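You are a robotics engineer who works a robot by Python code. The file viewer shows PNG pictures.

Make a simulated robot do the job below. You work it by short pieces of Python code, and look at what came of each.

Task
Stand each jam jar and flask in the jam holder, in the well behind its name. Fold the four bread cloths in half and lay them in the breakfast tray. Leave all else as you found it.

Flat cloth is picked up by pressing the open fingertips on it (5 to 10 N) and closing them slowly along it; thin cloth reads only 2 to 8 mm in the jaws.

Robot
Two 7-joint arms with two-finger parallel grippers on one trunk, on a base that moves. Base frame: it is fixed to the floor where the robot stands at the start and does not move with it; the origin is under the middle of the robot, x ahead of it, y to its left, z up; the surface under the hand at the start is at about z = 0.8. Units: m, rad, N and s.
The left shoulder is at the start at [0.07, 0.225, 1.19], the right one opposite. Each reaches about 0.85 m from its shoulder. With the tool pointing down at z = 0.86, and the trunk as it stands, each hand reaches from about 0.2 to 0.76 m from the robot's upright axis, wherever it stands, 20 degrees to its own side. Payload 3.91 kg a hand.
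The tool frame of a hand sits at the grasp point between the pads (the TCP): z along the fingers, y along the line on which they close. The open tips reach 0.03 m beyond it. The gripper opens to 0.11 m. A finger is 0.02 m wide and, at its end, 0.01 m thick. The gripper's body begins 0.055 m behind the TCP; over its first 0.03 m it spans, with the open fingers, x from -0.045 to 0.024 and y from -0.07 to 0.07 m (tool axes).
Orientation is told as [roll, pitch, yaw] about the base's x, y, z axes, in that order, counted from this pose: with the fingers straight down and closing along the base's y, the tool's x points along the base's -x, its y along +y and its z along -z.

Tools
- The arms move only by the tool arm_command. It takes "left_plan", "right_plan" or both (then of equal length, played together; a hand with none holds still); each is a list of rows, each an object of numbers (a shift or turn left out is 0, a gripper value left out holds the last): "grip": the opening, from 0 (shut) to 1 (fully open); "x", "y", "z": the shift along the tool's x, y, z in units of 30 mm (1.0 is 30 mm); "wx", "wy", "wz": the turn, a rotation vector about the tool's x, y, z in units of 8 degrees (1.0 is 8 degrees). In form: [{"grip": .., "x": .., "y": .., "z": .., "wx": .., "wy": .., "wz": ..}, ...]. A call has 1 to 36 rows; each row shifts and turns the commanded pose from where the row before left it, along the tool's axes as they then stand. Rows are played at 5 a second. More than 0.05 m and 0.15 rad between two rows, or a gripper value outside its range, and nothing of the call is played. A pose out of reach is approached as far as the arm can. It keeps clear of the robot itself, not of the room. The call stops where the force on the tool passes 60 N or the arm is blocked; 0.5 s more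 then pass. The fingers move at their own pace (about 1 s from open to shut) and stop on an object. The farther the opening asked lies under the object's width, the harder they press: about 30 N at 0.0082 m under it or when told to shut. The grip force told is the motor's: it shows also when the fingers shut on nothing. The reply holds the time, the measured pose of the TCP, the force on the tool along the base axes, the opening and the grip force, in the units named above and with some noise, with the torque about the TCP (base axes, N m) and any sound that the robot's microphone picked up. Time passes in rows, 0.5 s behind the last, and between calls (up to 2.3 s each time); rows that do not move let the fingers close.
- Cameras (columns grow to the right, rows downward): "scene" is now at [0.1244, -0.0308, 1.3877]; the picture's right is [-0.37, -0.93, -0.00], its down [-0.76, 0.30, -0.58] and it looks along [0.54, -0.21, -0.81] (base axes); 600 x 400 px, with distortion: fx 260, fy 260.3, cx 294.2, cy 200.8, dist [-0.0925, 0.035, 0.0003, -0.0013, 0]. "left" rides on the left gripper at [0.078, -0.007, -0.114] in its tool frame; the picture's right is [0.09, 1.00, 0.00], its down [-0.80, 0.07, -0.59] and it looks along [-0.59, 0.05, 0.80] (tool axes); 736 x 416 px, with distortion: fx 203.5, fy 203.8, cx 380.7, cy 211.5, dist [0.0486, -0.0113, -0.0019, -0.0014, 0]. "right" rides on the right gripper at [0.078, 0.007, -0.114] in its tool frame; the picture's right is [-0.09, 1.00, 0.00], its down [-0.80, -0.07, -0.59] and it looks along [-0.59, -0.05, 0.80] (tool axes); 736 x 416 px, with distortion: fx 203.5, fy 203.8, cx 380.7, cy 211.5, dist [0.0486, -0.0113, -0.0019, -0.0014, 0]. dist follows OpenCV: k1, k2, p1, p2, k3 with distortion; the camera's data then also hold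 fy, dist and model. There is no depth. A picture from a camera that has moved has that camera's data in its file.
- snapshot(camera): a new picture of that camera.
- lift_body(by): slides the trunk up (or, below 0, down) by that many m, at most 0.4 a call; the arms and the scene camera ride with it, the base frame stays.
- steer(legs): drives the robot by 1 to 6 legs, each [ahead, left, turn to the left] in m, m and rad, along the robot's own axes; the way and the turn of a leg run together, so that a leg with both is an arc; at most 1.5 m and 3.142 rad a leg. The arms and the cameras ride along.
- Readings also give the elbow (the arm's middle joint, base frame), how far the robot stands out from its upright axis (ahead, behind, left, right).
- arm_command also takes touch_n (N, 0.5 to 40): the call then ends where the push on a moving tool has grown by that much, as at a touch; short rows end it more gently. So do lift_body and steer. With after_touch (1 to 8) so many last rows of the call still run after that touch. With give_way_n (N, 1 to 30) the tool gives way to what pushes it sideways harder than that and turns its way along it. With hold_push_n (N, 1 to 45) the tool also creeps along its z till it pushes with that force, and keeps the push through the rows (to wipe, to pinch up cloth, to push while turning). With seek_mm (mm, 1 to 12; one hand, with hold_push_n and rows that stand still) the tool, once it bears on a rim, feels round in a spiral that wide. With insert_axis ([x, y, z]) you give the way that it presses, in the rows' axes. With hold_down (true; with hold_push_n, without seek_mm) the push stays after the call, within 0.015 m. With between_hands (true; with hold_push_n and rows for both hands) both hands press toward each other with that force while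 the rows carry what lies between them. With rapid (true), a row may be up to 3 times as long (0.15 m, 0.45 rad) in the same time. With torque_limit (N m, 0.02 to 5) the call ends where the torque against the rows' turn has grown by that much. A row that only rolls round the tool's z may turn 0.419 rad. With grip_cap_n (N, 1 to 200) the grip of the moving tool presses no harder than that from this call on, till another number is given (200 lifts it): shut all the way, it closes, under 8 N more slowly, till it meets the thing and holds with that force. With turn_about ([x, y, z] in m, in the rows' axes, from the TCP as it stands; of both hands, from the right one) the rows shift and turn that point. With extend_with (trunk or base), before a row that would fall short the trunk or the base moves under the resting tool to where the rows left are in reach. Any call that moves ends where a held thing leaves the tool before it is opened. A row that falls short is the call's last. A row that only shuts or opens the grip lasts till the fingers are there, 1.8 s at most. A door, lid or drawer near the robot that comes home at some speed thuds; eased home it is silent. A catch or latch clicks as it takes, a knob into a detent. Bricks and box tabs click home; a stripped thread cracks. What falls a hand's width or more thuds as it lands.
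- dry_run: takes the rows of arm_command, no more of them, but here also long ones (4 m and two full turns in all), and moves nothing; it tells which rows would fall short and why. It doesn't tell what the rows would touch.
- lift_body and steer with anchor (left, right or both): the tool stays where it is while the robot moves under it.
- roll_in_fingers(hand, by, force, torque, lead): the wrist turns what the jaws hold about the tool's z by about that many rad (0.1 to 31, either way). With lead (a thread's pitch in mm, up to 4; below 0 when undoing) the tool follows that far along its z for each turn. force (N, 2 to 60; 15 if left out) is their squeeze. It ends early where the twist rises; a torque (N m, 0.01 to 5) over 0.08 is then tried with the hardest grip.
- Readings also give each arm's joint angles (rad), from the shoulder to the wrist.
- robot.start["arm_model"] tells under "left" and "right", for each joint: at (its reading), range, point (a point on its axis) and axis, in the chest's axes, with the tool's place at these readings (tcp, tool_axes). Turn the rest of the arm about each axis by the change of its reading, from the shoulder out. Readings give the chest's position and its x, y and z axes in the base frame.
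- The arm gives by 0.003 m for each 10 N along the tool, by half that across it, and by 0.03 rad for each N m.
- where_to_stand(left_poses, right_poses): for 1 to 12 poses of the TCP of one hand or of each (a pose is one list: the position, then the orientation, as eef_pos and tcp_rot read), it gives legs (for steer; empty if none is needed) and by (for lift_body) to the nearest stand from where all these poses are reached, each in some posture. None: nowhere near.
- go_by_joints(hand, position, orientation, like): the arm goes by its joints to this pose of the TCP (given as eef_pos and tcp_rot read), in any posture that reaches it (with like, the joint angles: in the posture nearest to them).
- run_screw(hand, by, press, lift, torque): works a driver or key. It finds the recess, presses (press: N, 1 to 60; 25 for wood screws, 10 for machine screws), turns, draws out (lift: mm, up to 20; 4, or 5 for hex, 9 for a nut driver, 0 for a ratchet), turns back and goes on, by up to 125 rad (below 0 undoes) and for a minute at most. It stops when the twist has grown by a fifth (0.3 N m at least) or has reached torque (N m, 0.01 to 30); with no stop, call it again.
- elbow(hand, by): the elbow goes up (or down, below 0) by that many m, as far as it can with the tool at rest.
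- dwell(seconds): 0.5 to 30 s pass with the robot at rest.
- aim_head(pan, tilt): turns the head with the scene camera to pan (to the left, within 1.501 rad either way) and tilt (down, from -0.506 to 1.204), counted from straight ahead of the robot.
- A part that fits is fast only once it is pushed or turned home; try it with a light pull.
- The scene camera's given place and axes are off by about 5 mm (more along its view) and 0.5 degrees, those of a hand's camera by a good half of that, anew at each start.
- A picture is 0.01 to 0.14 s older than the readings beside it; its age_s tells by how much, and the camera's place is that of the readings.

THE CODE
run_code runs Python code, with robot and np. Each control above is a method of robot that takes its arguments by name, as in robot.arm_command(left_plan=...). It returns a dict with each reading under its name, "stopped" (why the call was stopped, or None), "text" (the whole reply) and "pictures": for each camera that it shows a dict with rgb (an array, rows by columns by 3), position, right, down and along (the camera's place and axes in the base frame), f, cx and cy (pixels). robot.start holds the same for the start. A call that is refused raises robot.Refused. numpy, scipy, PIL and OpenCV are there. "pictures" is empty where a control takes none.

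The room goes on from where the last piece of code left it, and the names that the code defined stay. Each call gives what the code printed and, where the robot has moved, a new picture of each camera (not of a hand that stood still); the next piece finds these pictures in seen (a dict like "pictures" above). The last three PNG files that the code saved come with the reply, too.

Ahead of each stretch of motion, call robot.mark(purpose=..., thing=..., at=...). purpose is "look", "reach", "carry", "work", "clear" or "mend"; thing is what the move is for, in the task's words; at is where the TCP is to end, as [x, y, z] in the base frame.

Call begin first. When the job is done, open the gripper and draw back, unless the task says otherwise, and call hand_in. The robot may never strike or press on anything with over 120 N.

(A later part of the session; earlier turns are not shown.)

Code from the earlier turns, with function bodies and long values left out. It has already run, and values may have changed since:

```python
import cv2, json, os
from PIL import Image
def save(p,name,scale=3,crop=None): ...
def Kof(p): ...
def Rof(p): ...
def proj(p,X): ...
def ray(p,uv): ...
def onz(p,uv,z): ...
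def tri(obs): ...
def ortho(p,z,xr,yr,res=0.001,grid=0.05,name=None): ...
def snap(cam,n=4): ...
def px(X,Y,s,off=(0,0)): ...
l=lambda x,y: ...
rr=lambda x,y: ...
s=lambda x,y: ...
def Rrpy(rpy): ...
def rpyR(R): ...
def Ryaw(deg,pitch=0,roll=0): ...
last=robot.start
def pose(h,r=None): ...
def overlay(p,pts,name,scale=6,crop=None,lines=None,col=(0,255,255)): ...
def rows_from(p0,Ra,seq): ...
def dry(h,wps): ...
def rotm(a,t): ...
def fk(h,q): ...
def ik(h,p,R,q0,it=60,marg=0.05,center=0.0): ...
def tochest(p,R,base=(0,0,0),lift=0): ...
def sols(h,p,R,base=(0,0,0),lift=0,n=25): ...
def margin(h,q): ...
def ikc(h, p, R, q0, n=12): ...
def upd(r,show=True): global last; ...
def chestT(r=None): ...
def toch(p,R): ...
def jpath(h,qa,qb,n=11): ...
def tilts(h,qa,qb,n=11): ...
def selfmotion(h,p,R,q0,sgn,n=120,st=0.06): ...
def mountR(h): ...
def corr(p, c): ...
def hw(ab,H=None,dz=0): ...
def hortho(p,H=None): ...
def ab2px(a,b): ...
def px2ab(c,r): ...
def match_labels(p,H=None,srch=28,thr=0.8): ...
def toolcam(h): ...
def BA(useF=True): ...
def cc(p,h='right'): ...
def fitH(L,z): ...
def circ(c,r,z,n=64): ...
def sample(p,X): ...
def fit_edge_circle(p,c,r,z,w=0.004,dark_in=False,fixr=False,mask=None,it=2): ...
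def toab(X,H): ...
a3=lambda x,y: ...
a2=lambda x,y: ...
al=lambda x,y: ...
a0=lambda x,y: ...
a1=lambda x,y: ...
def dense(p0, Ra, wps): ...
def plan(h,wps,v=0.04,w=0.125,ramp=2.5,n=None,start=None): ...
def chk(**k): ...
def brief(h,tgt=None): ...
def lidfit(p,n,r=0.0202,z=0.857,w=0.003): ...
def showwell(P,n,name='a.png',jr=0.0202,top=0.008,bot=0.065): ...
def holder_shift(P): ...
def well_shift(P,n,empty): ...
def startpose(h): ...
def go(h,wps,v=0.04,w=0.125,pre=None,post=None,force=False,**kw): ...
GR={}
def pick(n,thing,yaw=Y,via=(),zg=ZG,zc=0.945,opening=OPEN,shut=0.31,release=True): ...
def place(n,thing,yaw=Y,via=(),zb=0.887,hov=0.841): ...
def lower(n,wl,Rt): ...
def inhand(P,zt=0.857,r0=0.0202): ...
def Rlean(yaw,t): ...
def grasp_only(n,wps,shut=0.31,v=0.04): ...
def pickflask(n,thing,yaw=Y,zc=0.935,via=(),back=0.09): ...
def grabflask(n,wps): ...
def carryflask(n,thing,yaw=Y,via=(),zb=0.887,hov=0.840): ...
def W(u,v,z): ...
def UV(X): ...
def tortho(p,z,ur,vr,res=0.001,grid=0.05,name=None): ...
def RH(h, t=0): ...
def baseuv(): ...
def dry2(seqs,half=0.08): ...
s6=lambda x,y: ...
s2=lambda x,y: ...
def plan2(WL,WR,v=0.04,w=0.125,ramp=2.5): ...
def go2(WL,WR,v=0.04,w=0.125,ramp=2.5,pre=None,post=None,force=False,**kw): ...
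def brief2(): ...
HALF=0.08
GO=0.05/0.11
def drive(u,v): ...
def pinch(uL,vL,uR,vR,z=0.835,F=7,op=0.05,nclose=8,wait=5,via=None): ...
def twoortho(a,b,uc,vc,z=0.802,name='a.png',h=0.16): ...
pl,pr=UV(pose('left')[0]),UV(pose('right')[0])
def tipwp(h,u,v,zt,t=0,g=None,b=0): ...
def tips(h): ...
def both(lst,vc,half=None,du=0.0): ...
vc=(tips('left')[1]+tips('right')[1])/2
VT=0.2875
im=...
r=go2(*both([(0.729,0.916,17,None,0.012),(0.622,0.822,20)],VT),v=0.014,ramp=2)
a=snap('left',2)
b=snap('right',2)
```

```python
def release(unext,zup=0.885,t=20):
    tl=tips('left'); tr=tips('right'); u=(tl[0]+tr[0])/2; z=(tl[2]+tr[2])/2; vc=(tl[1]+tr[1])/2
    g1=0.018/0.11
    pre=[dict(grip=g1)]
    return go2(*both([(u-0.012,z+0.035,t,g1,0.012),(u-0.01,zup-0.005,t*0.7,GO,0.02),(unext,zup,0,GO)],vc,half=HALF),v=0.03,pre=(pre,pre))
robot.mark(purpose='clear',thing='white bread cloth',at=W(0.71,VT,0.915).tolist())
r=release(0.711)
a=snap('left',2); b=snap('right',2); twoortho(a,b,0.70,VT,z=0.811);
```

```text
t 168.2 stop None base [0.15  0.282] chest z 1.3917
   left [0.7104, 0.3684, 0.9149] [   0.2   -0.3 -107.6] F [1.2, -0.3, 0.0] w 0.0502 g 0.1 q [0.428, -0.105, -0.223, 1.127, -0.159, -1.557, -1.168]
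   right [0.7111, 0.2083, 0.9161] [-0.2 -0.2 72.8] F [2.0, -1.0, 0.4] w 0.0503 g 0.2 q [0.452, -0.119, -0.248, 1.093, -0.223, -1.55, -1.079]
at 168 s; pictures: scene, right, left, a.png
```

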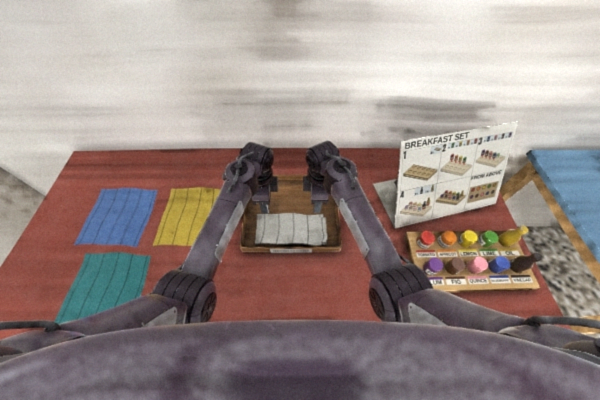

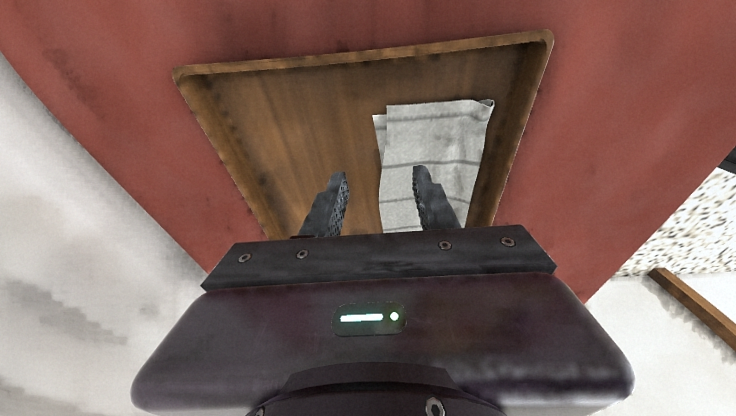

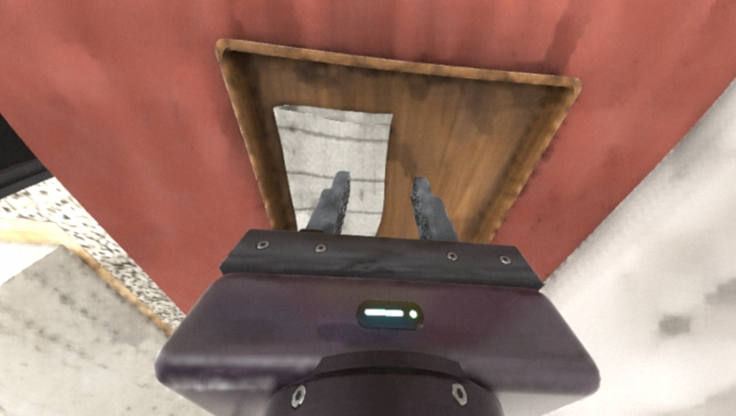

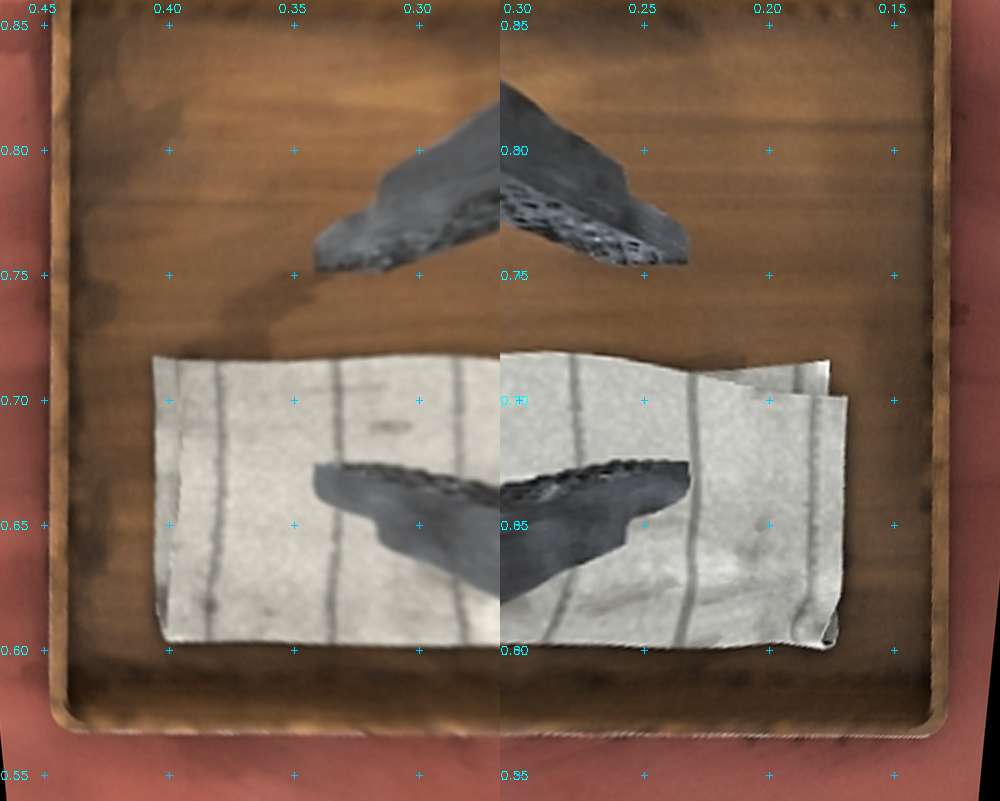

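```python
robot.mark(purpose='reach',thing='yellow bread cloth',at=W(0.712,0.627,0.832).tolist())
off=(tips('left')[1]+tips('right')[1])/2-baseuv()[1]
drive(0.15,0.627-off)
def cloth_edges(a,b,uc,vc,z=0.802):
    out={}
    for h,P,sg in (('left',a,1),('right',b,-1)):
        q=cc(P,h); res={}
        def prof(p0,p1):
            t=np.linspace(0,1,161); X=np.array([W(*(np.array(p0)+(np.array(p1)-np.array(p0))*s_),z) for s_ in t]); v=sample(q,X)
            if np.isnan(v).any(): return np.nan
            g=np.linalg.norm(np.gradient(cv2.GaussianBlur(v,(1,0),0,sigmaY=2),axis=0),axis=1); return t[g.argmax()]
        for dv in (0.08,0.10):
            v=vc+sg*dv
            un=uc-0.129+0.03*prof((uc-0.129,v),(uc-0.099,v)); uf=uc+0.099+0.03*prof((uc+0.099,v),(uc+0.129,v)); res[dv]=(round(un,4),round(uf,4),round((un+uf)/2,4))
        res['v']=[round(vc+sg*(0.102+0.03*prof((uc+du,vc+sg*0.102),(uc+du,vc+sg*0.132))),4) for du in (-0.08,0,0.08)]
        out[h]=res
    return out
a=snap('left',2); b=snap('right',2); twoortho(a,b,0.712,0.627); print(cloth_edges(a,b,0.712,0.627))
```

```text
t 171.0 stop None base [0.151 0.623] chest z 1.3917
   left [0.7117, 0.709, 0.9146] [   0.2   -0.1 -107.6] F [-0.2, -0.9, 1.0] w 0.0502 g 0.0 q [0.431, -0.105, -0.229, 1.122, -0.157, -1.557, -1.164]
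   right [0.712, 0.5486, 0.9155] [-0.2 -0.1 72.8] F [-0.8, -0.9, 0.4] w 0.0503 g 0.0 q [0.452, -0.119, -0.248, 1.091, -0.223, -1.548, -1.079]
{'left': {0.08: (np.float64(0.6074), np.float64(0.8286), np.float64(0.718)), 0.1: (np.float64(0.6062), np.float64(0.8292), np.float64(0.7177)), 'v': [np.float64(0.7466), np.float64(0.7436), np.float64(0.7386)]}, 'right': {0.08: (np.float64(0.6016), np.float64(0.8258), np.float64(0.7137)), 0.1: (np.float64(0.5984), np.float64(0.8252), np.float64(0.7118)), 'v': [np.float64(0.5192), np.float64(0.5094), np.float64(0.5113)]}}
at 171 s; pictures: scene, right, left, a.png
```

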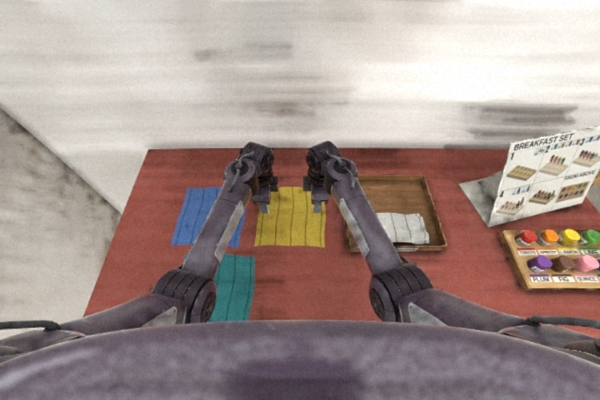

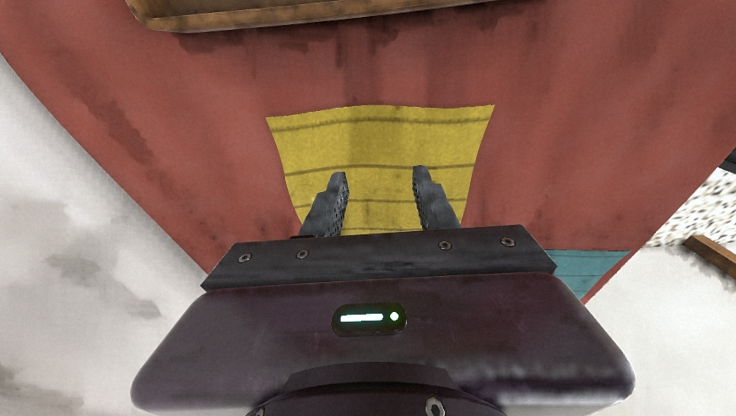

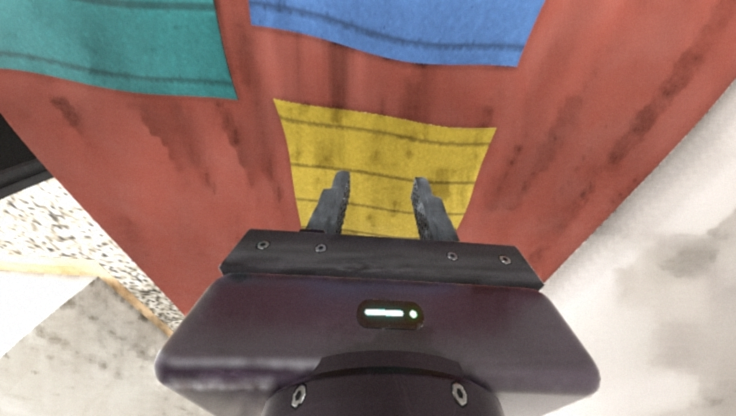

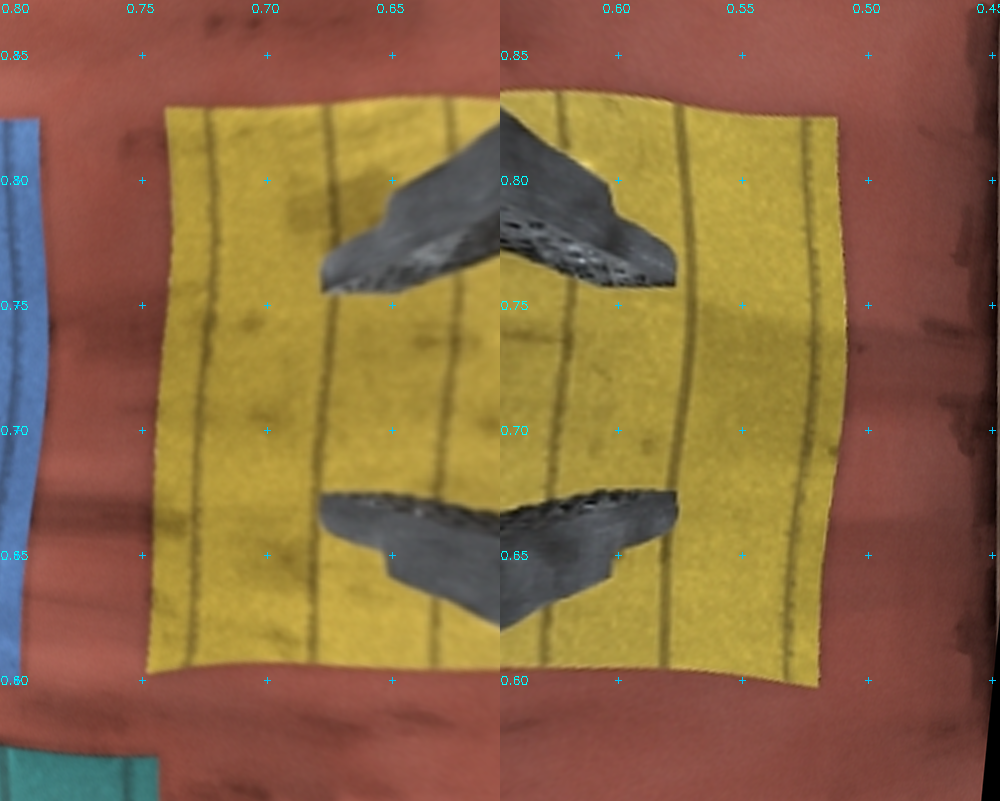

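```python
def pinch(uL,vL,uR,vR,z=0.834,F=7,op=0.05,nclose=5,wait=4):
    WL=[(W(uL,vL,z+0.02),RH('left'),op/0.11,0.015),(W(uL,vL,z),RH('left'),op/0.11)]; WR=[(W(uR,vR,z+0.02),RH('right'),op/0.11,0.015),(W(uR,vR,z),RH('right'),op/0.11)]
    if go2(WL,WR,v=0.03) is None: return None
    rows=[dict(grip=op/0.11)]*wait+[dict(grip=float(g)) for g in np.linspace(op/0.11,0,nclose+1)[1:]]+[dict(grip=0.0)]
    r=upd(robot.arm_command(left_plan=rows,right_plan=rows,hold_push_n=F),False); brief2()
    if r['stopped'] and 'left the tool' in r['stopped'] and max(r['left_width'],r['right_width'])>0.008:
        w_=max(r['left_width'],r['right_width']); n=max(1,int(round(w_/0.012)))
        rows=[dict()]*2+[dict(grip=float(g)) for g in np.linspace(w_/0.11,0,n+1)[1:]]+[dict(grip=0.0)]
        r=upd(robot.arm_command(left_plan=rows,right_plan=rows,hold_push_n=F-1),False); brief2()
    return r
r=pinch(0.7175,0.708,0.712,0.548)
a=snap('left',2); b=snap('right',2); twoortho(a,b,0.712,0.627);
```

```text
t 173.3 stop None base [0.151 0.622] chest z 1.3917
   left [0.7163, 0.7077, 0.8337] [  -0.1    0.  -107.6] F [1.0, -0.1, 0.4] w 0.0502 g 0.1 q [0.531, -0.11, -0.26, 0.752, -0.136, -1.286, -1.162]
   right [0.7116, 0.5477, 0.8345] [-0.2 -0.2 72.7] F [0.0, 0.0, 1.3] w 0.0503 g 0.0 q [0.531, -0.115, -0.297, 0.756, -0.188, -1.281, -1.079]
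t 176.2 stop stopped in row 6 (left hand): the held thing left the tool; the commanded pose is now the measured one base [0.151 0.622] chest z 1.3915
   left [0.7186, 0.7064, 0.8318] [   0.1    0.2 -107.6] F [-0.1, 0.4, 0.7] w 0.0287 g 0.1 q [0.548, -0.113, -0.265, 0.721, -0.134, -1.271, -1.159]
   right [0.7122, 0.5477, 0.8321] [ 0.1  0.2 72.6] F [0.1, -2.5, 0.6] w 0.0286 g 0.1 q [0.546, -0.119, -0.302, 0.723, -0.185, -1.272, -1.077]
t 182.9 stop None base [0.149 0.622] chest z 1.3918
   left [0.7192, 0.7063, 0.8315] [   0.3    0.1 -107.7] F [1.3, -1.3, 5.7] w 0.0022 g 30.0 q [0.553, -0.113, -0.265, 0.709, -0.136, -1.26, -1.161]
   right [0.7127, 0.5481, 0.832] [ 0.   0.2 72.7] F [-0.8, 0.0, 6.0] w 0.0054 g 3.6 q [0.553, -0.12, -0.305, 0.71, -0.183, -1.265, -1.077]
at 183 s; pictures: scene, right, left, a.png
```

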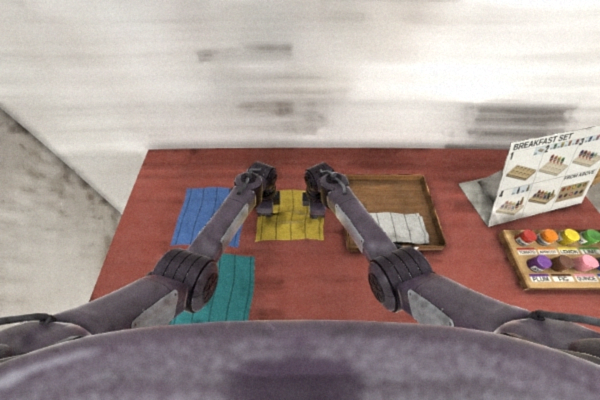

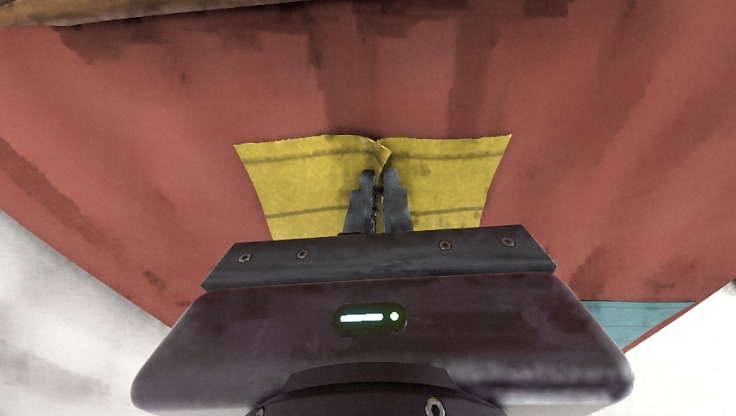

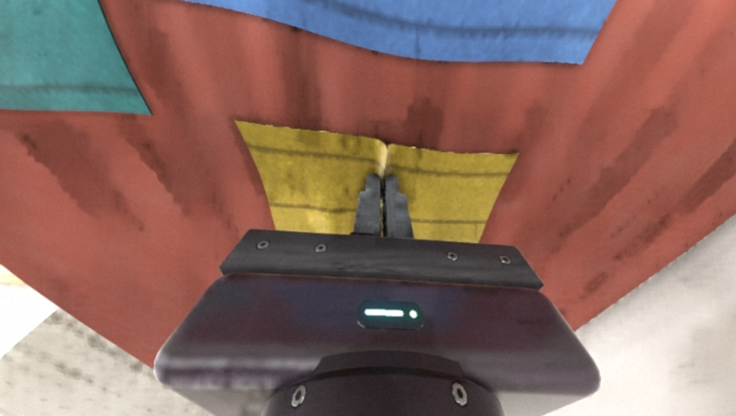

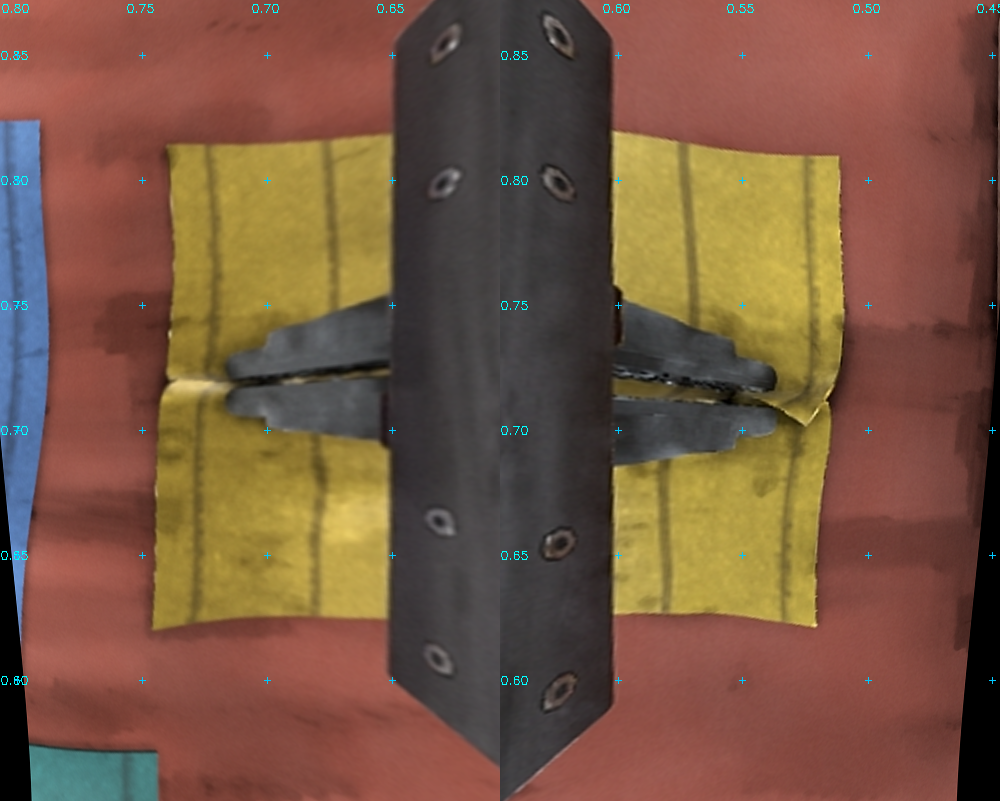

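```python
rows=[dict(grip=0.0),dict(grip=0.0)]
r=upd(robot.arm_command(left_plan=rows,right_plan=rows),False); brief2()
```

```text
t 183.4 stop None base [0.149 0.622] chest z 1.3918
   left [0.7192, 0.7063, 0.8315] [   0.3    0.1 -107.7] F [1.3, -1.3, 5.8] w 0.0022 g 30.1 q [0.553, -0.113, -0.265, 0.709, -0.136, -1.26, -1.161]
   right [0.7127, 0.5481, 0.832] [ 0.   0.2 72.7] F [-0.7, 0.1, 5.7] w 0.0054 g 3.6 q [0.553, -0.12, -0.305, 0.71, -0.183, -1.265, -1.077]
at 183 s; pictures: scene
```

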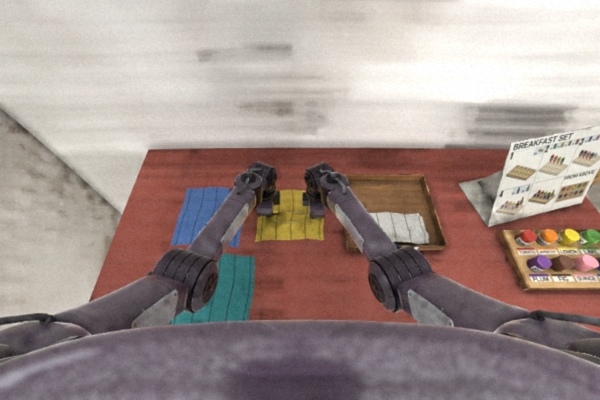

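```python
robot.mark(purpose='mend',thing='yellow bread cloth, weak right pinch',at=list(map(float,last['right_eef_pos'])))
r=upd(robot.arm_command(right_plan=[dict(grip=0.0105/0.11),dict(grip=0.0),dict(grip=0.0)]),False); brief2()
a=snap('left',2); b=snap('right',2); twoortho(a,b,0.712,0.627);
```

```text
t 189.8 stop None base [0.15  0.622] chest z 1.3918
   left [0.7192, 0.7063, 0.8315] [   0.3    0.1 -107.7] F [0.9, -0.9, 6.0] w 0.0022 g 30.1 q [0.552, -0.113, -0.267, 0.71, -0.136, -1.262, -1.161]
   right [0.713, 0.5481, 0.8321] [ 0.3  0.2 72.7] F [-1.3, 0.3, 1.6] w 0.0027 g 4.3 q [0.559, -0.122, -0.302, 0.703, -0.187, -1.267, -1.077]
at 190 s; pictures: scene, a.png
```

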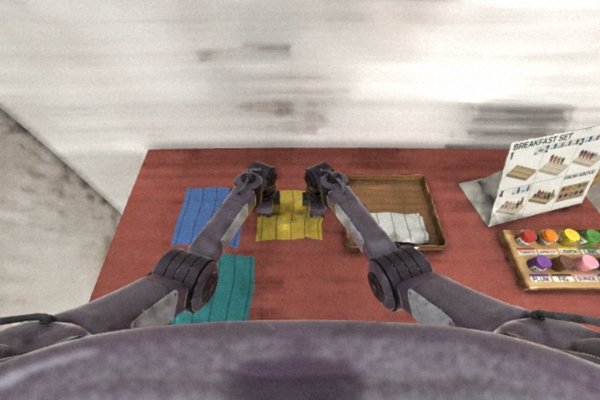

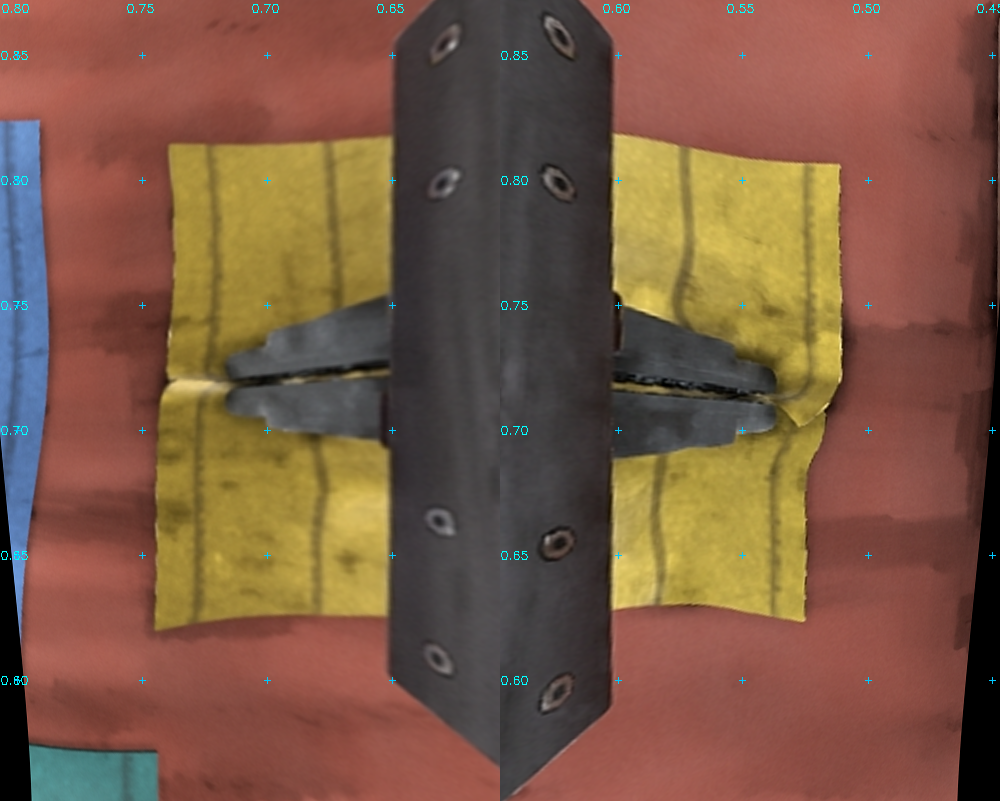

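```python
def liftcloth(thing,uend,zt=0.95,t=10):
    tl,tr=tips('left'),tips('right'); u=(tl[0]+tr[0])/2; vc=(tl[1]+tr[1])/2; GR['half']=(tl[1]-tr[1])/2; du=tl[0]-tr[0]
    robot.mark(purpose='work',thing=thing+', folded in half',at=W(uend,vc,zt+0.03).tolist())
    WL,WR=both([(u,0.90,0,0.0,0.03),(uend,zt,t,0.0)],vc)
    WL[0]=tipwp('left',u+du/2,tl[1],0.90,0,0.0,0.03); WR[0]=tipwp('right',u-du/2,tr[1],0.90,0,0.0,0.03)
    r=go2(WL,WR,v=0.025)
    a=snap('left',2); b=snap('right',2)
    Image.fromarray(np.hstack([cv2.resize(p['rgb'][60:250,270:490],None,fx=3,fy=3,interpolation=cv2.INTER_CUBIC) for p in (a,b)])).save('b.png')
    return r
r=liftcloth('yellow bread cloth',0.79,0.953,15)
```

```text
t 192.3 stop None base [0.152 0.622] chest z 1.3917
   left [0.7816, 0.7064, 0.9788] [  14.8    0.1 -107.7] F [0.9, 1.4, 1.2] w 0.0022 g 30.2 q [0.531, -0.056, -0.295, 1.166, -0.18, -1.436, -1.098]
   right [0.7809, 0.5477, 0.9793] [-15.2   0.   72.7] F [0.6, 0.3, -1.1] w 0.0026 g 3.5 q [0.548, -0.061, -0.326, 1.148, -0.236, -1.426, -1.009]
at 192 s; pictures: scene, right, left, b.png
```

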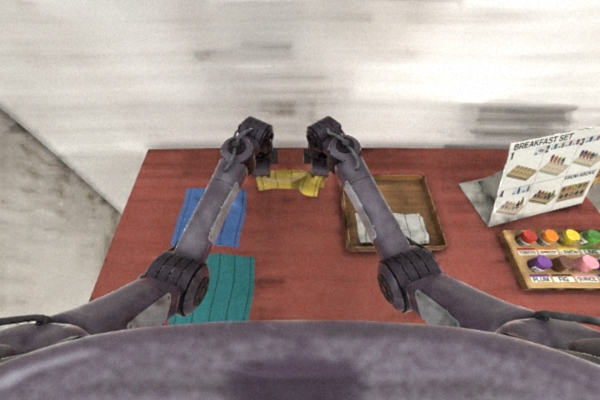

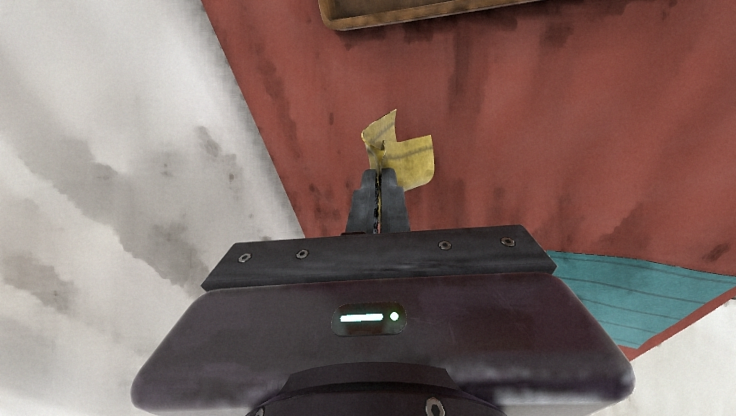

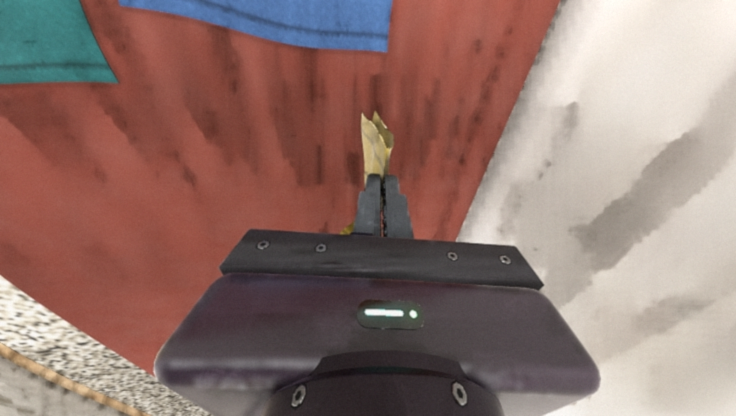

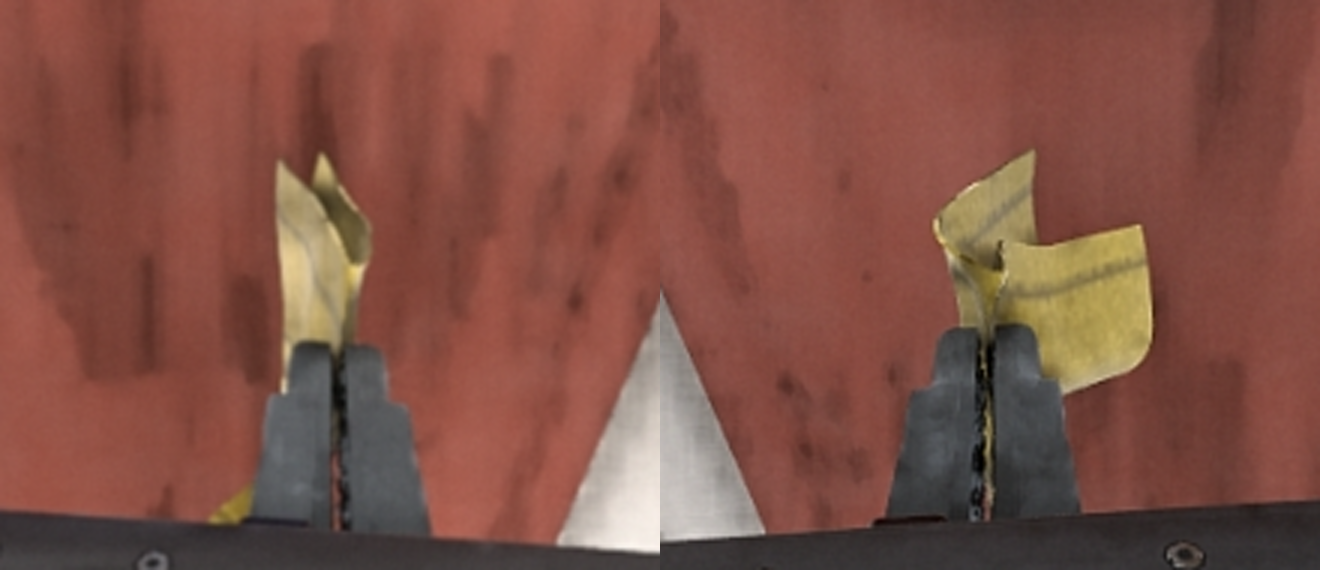

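```python
robot.mark(purpose='carry',thing='yellow bread cloth',at=W(0.705,VT,0.857).tolist())
off=(tips('left')[1]+tips('right')[1])/2-baseuv()[1]
drive(0.18,VT-off)
WL,WR=both([(0.60,0.945,-5,0.0,0.015),(0.598,0.926,-8,0.0,0.01),(0.70,0.829,-15,0.0)],VT)
rl,rr_,sl,sr=plan2(WL,WR,v=0.03); print(chk(left_plan=rl,right_plan=rr_))
r=go2(*both([(0.61,0.955,-3,0.0,0.02),(0.598,0.935,-6,0.0)],VT),v=0.03)
a=snap('left',2); b=snap('right',2)
Image.fromarray(np.hstack([cv2.resize(p['rgb'][20:250,250:510],None,fx=3,fy=3,interpolation=cv2.INTER_CUBIC) for p in (a,b)])).save('b.png')
```

```text
t 194.9 stop None base [0.18  0.283] chest z 1.3917
   left [0.8092, 0.3679, 0.9784] [  14.8    0.  -107.6] F [0.1, 1.9, 0.7] w 0.0022 g 29.5 q [0.531, -0.056, -0.295, 1.168, -0.18, -1.438, -1.098]
   right [0.8091, 0.2093, 0.9797] [-15.2   0.1  72.8] F [0.0, -1.1, -0.7] w 0.0026 g 4.1 q [0.546, -0.061, -0.328, 1.148, -0.236, -1.426, -1.009]
right hand would fall short: row 15 (row 15: joint 3 at its end (1 is at the shoulder); short by 0.006 m and 0.0 rad; another posture of the arm reaches the last pose; with extend_with the robot looks for a place from which the rows are in reach)
t 197.4 stop None base [0.178 0.28 ] chest z 1.3917
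   left [0.601, 0.3642, 0.9647] [  -6.1   -0.1 -107.6] F [0.6, -0.9, 0.4] w 0.0022 g 30.2 q [0.037, -0.115, -0.246, 1.726, -0.239, -1.899, -1.087]
   right [0.6011, 0.2065, 0.9639] [ 6.   0.2 72.8] F [2.1, 1.4, 1.4] w 0.0026 g 3.6 q [0.047, -0.138, -0.257, 1.702, -0.309, -1.895, -1.004]
at 197 s; pictures: scene, right, left, b.png
```

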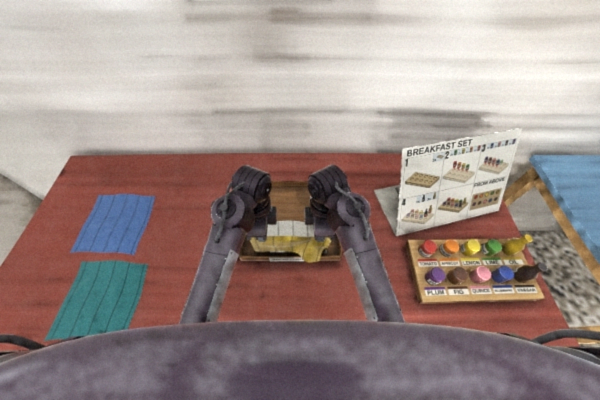

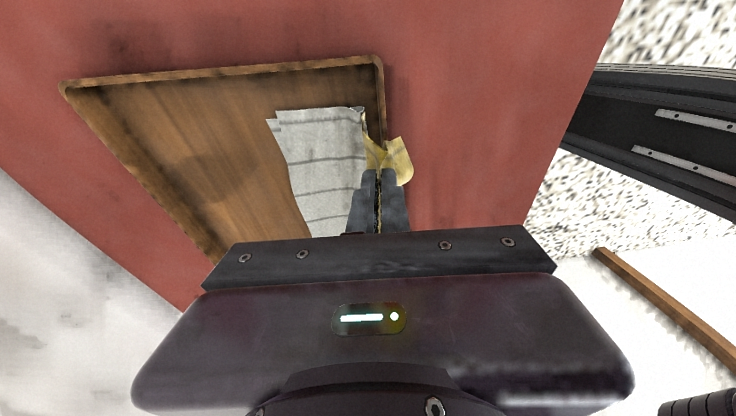

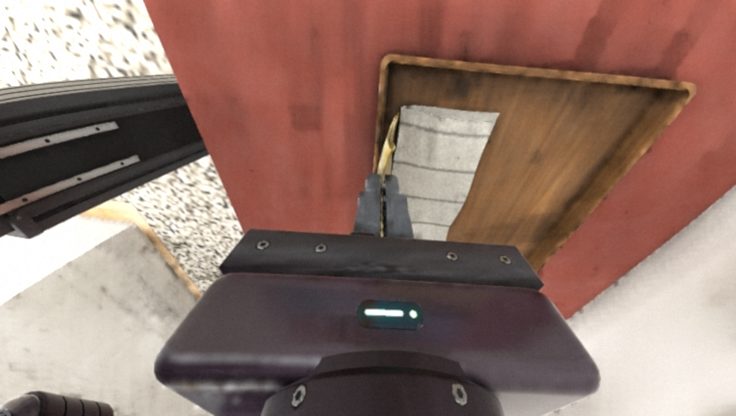

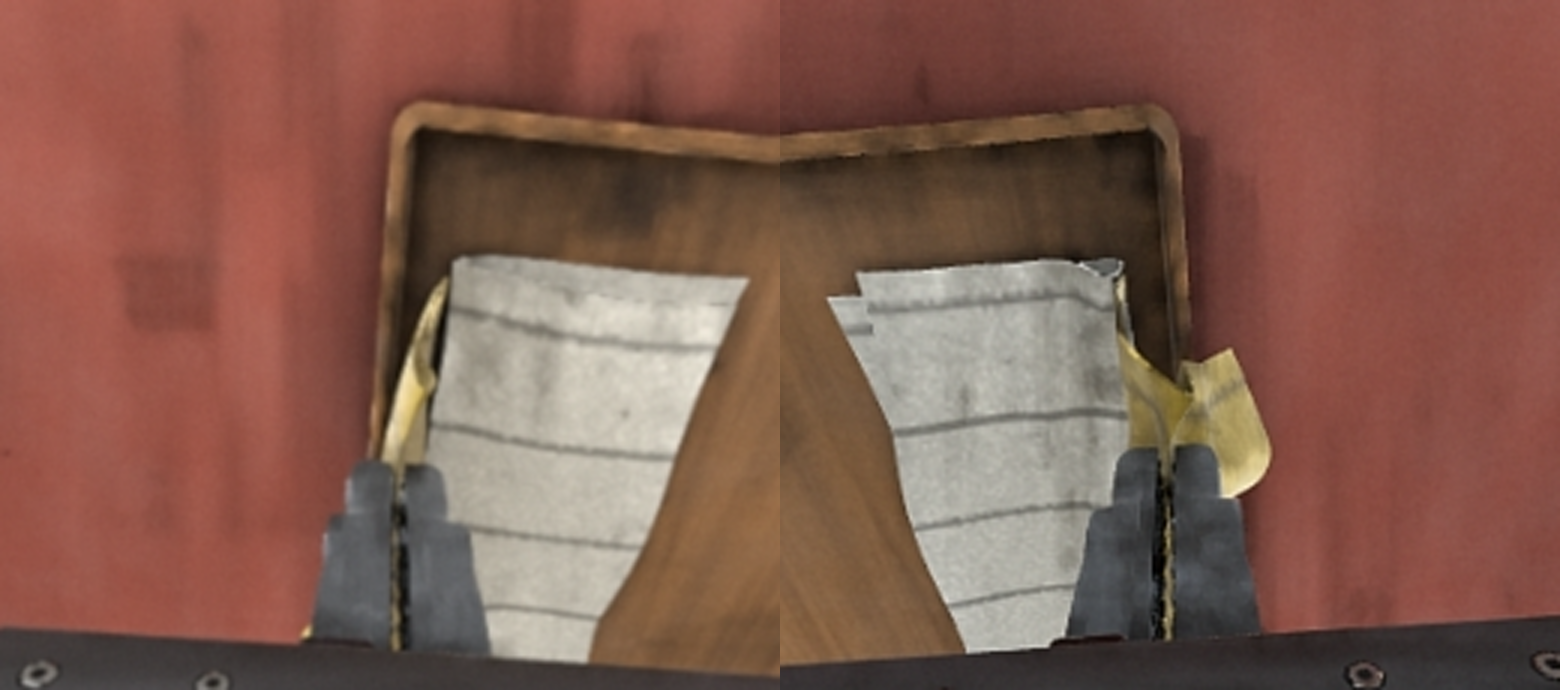

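```python
S=snap('scene',8); save(S,'a.png',12,(230,205,360,275))
```

```text
at 198 s; pictures: a.png
```

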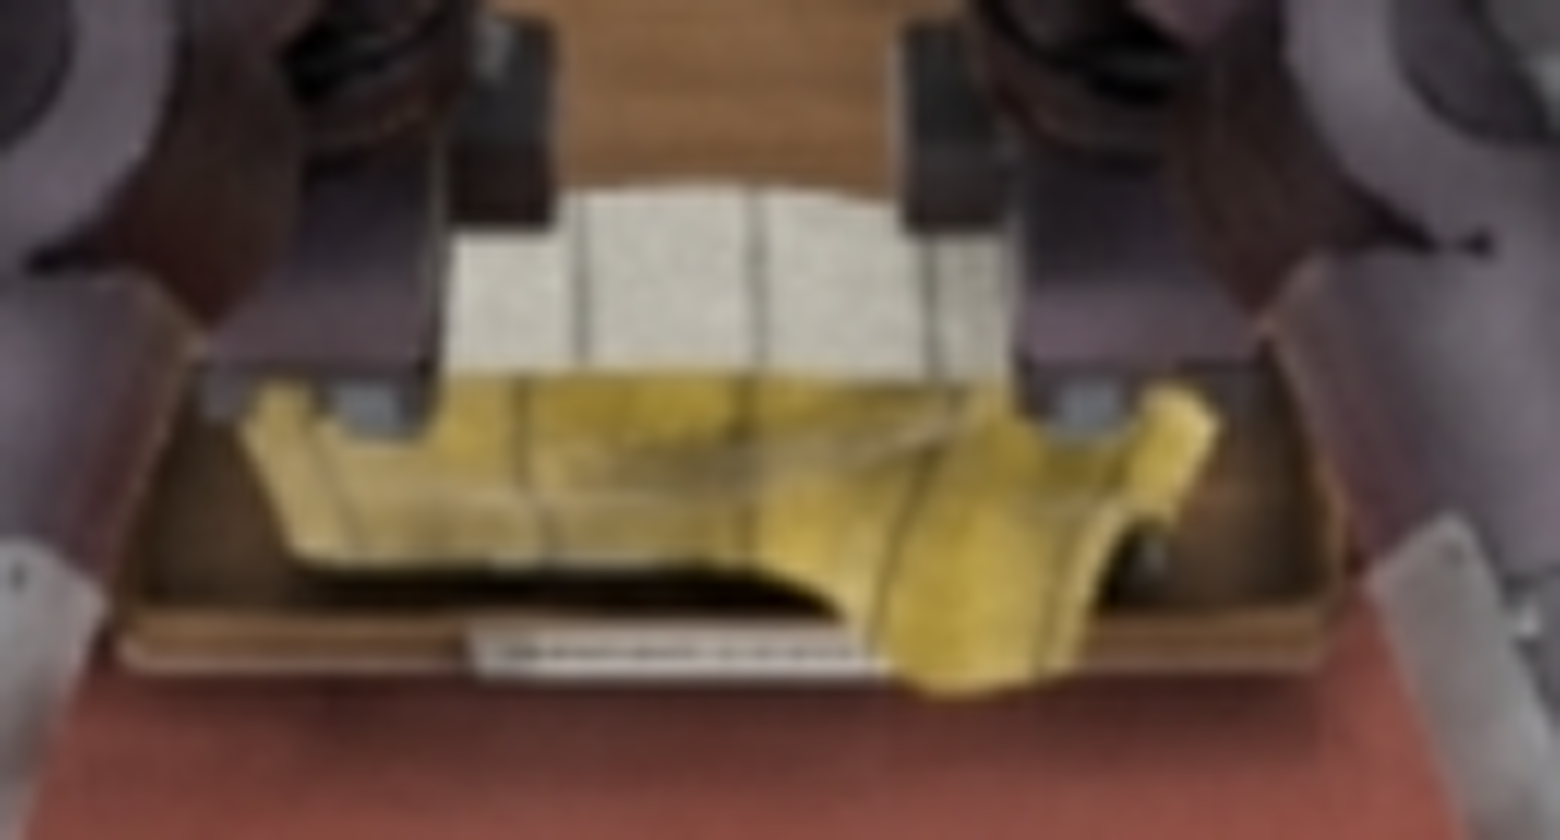

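```python
r=go2(*both([(0.60,0.922,-6,0.0,0.008),(0.64,0.888,-7,0.0,0.02),(0.703,0.829,-10,0.0)],VT),v=0.013,ramp=2)
a=snap('left',2); b=snap('right',2); twoortho(a,b,0.70,VT,z=0.816);
```

```text
t 201.6 stop None base [0.179 0.28 ] chest z 1.3917
   left [0.708, 0.3667, 0.8592] [  -9.7    0.  -107.2] F [1.1, 0.2, 0.6] w 0.0022 g 30.3 q [0.471, -0.129, -0.182, 0.894, -0.209, -1.541, -1.134]
   right [0.7085, 0.2083, 0.8597] [10.  -0.4 72.3] F [0.4, 2.3, -0.5] w 0.0026 g 3.8 q [0.497, -0.15, -0.194, 0.848, -0.26, -1.527, -1.063]
at 202 s; pictures: scene, right, left, a.png
```

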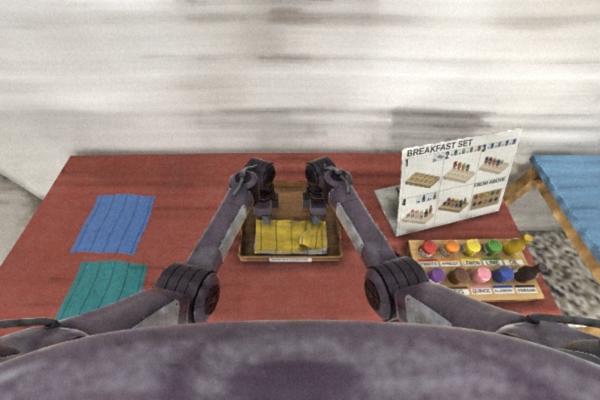

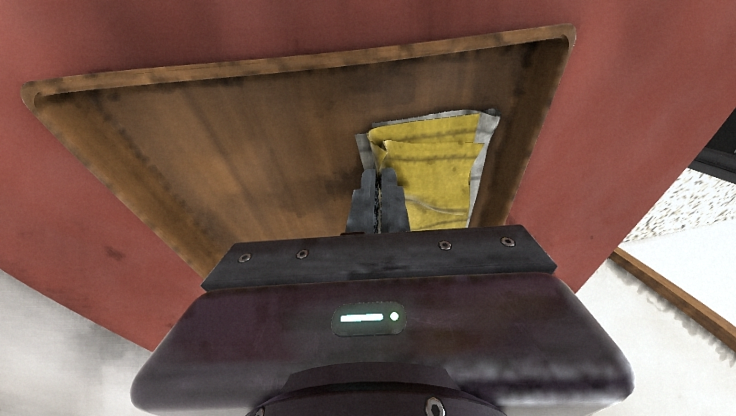

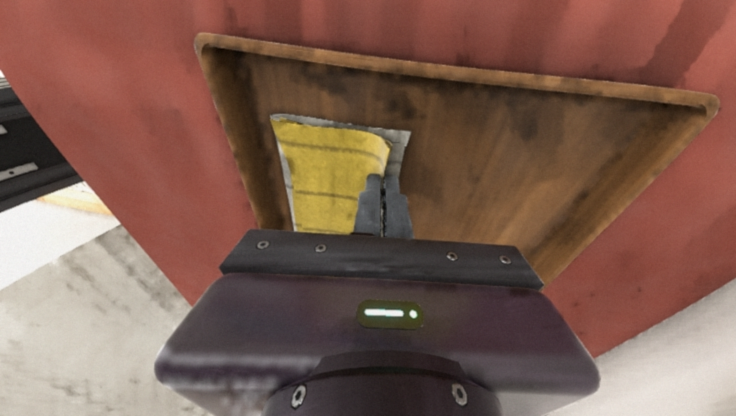

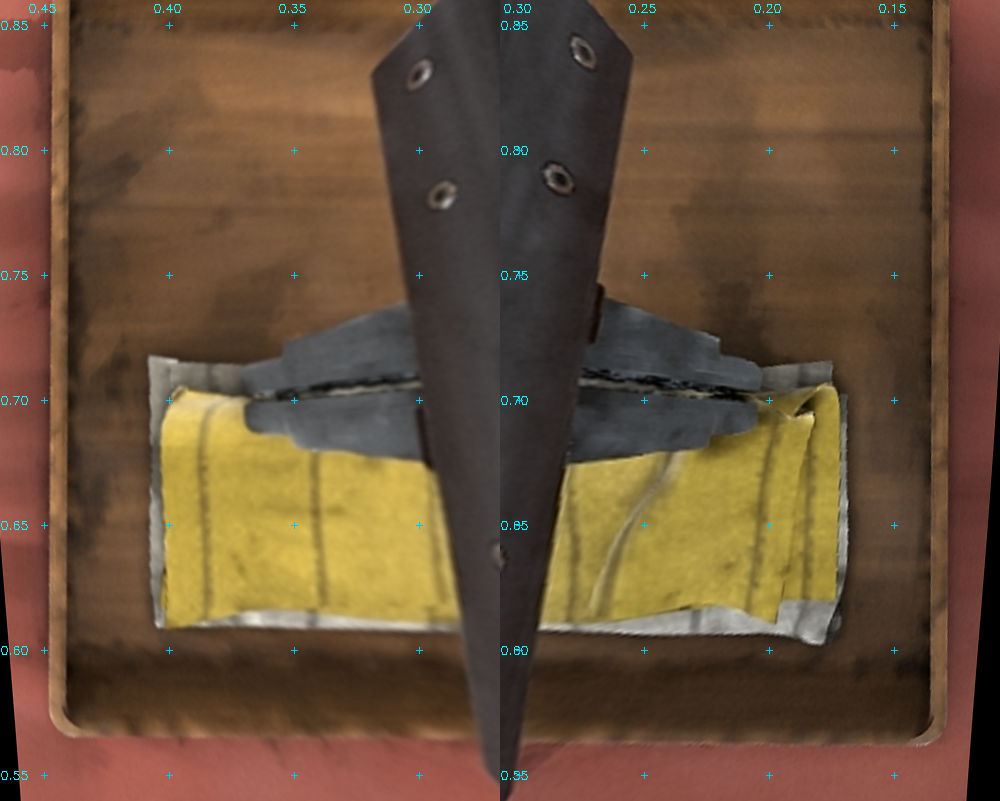

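```python
robot.mark(purpose='clear',thing='yellow bread cloth',at=W(0.69,VT,0.915).tolist())
tl=tips('left'); tr=tips('right'); u=(tl[0]+tr[0])/2; z=(tl[2]+tr[2])/2; vc=(tl[1]+tr[1])/2; g1=0.018/0.11
pre=[dict(grip=g1)]
r=go2(*both([(u+0.008,z+0.035,-8,g1,0.012),(0.69,0.89,0,GO)],vc,half=HALF),v=0.03,pre=(pre,pre))
a=snap('left',2); b=snap('right',3); twoortho(a,b,0.70,VT,z=0.816)
S=snap('scene',8); save(S,'b.png',12,(230,195,360,275)); save(b,'c.png',6,(330,80,560,240))
```

```text
t 204.9 stop None base [0.179 0.28 ] chest z 1.3917
   left [0.6911, 0.3687, 0.9197] [  -0.1    0.2 -107.6] F [0.7, -0.4, -0.7] w 0.0502 g 0.1 q [0.265, -0.079, -0.239, 1.358, -0.246, -1.637, -1.077]
   right [0.6905, 0.2077, 0.9186] [ 0.   0.  72.7] F [1.4, -0.7, -0.2] w 0.0496 g 0.1 q [0.281, -0.096, -0.267, 1.328, -0.298, -1.623, -0.991]
at 205 s; pictures: scene, right, left, a.png, b.png, c.png
```

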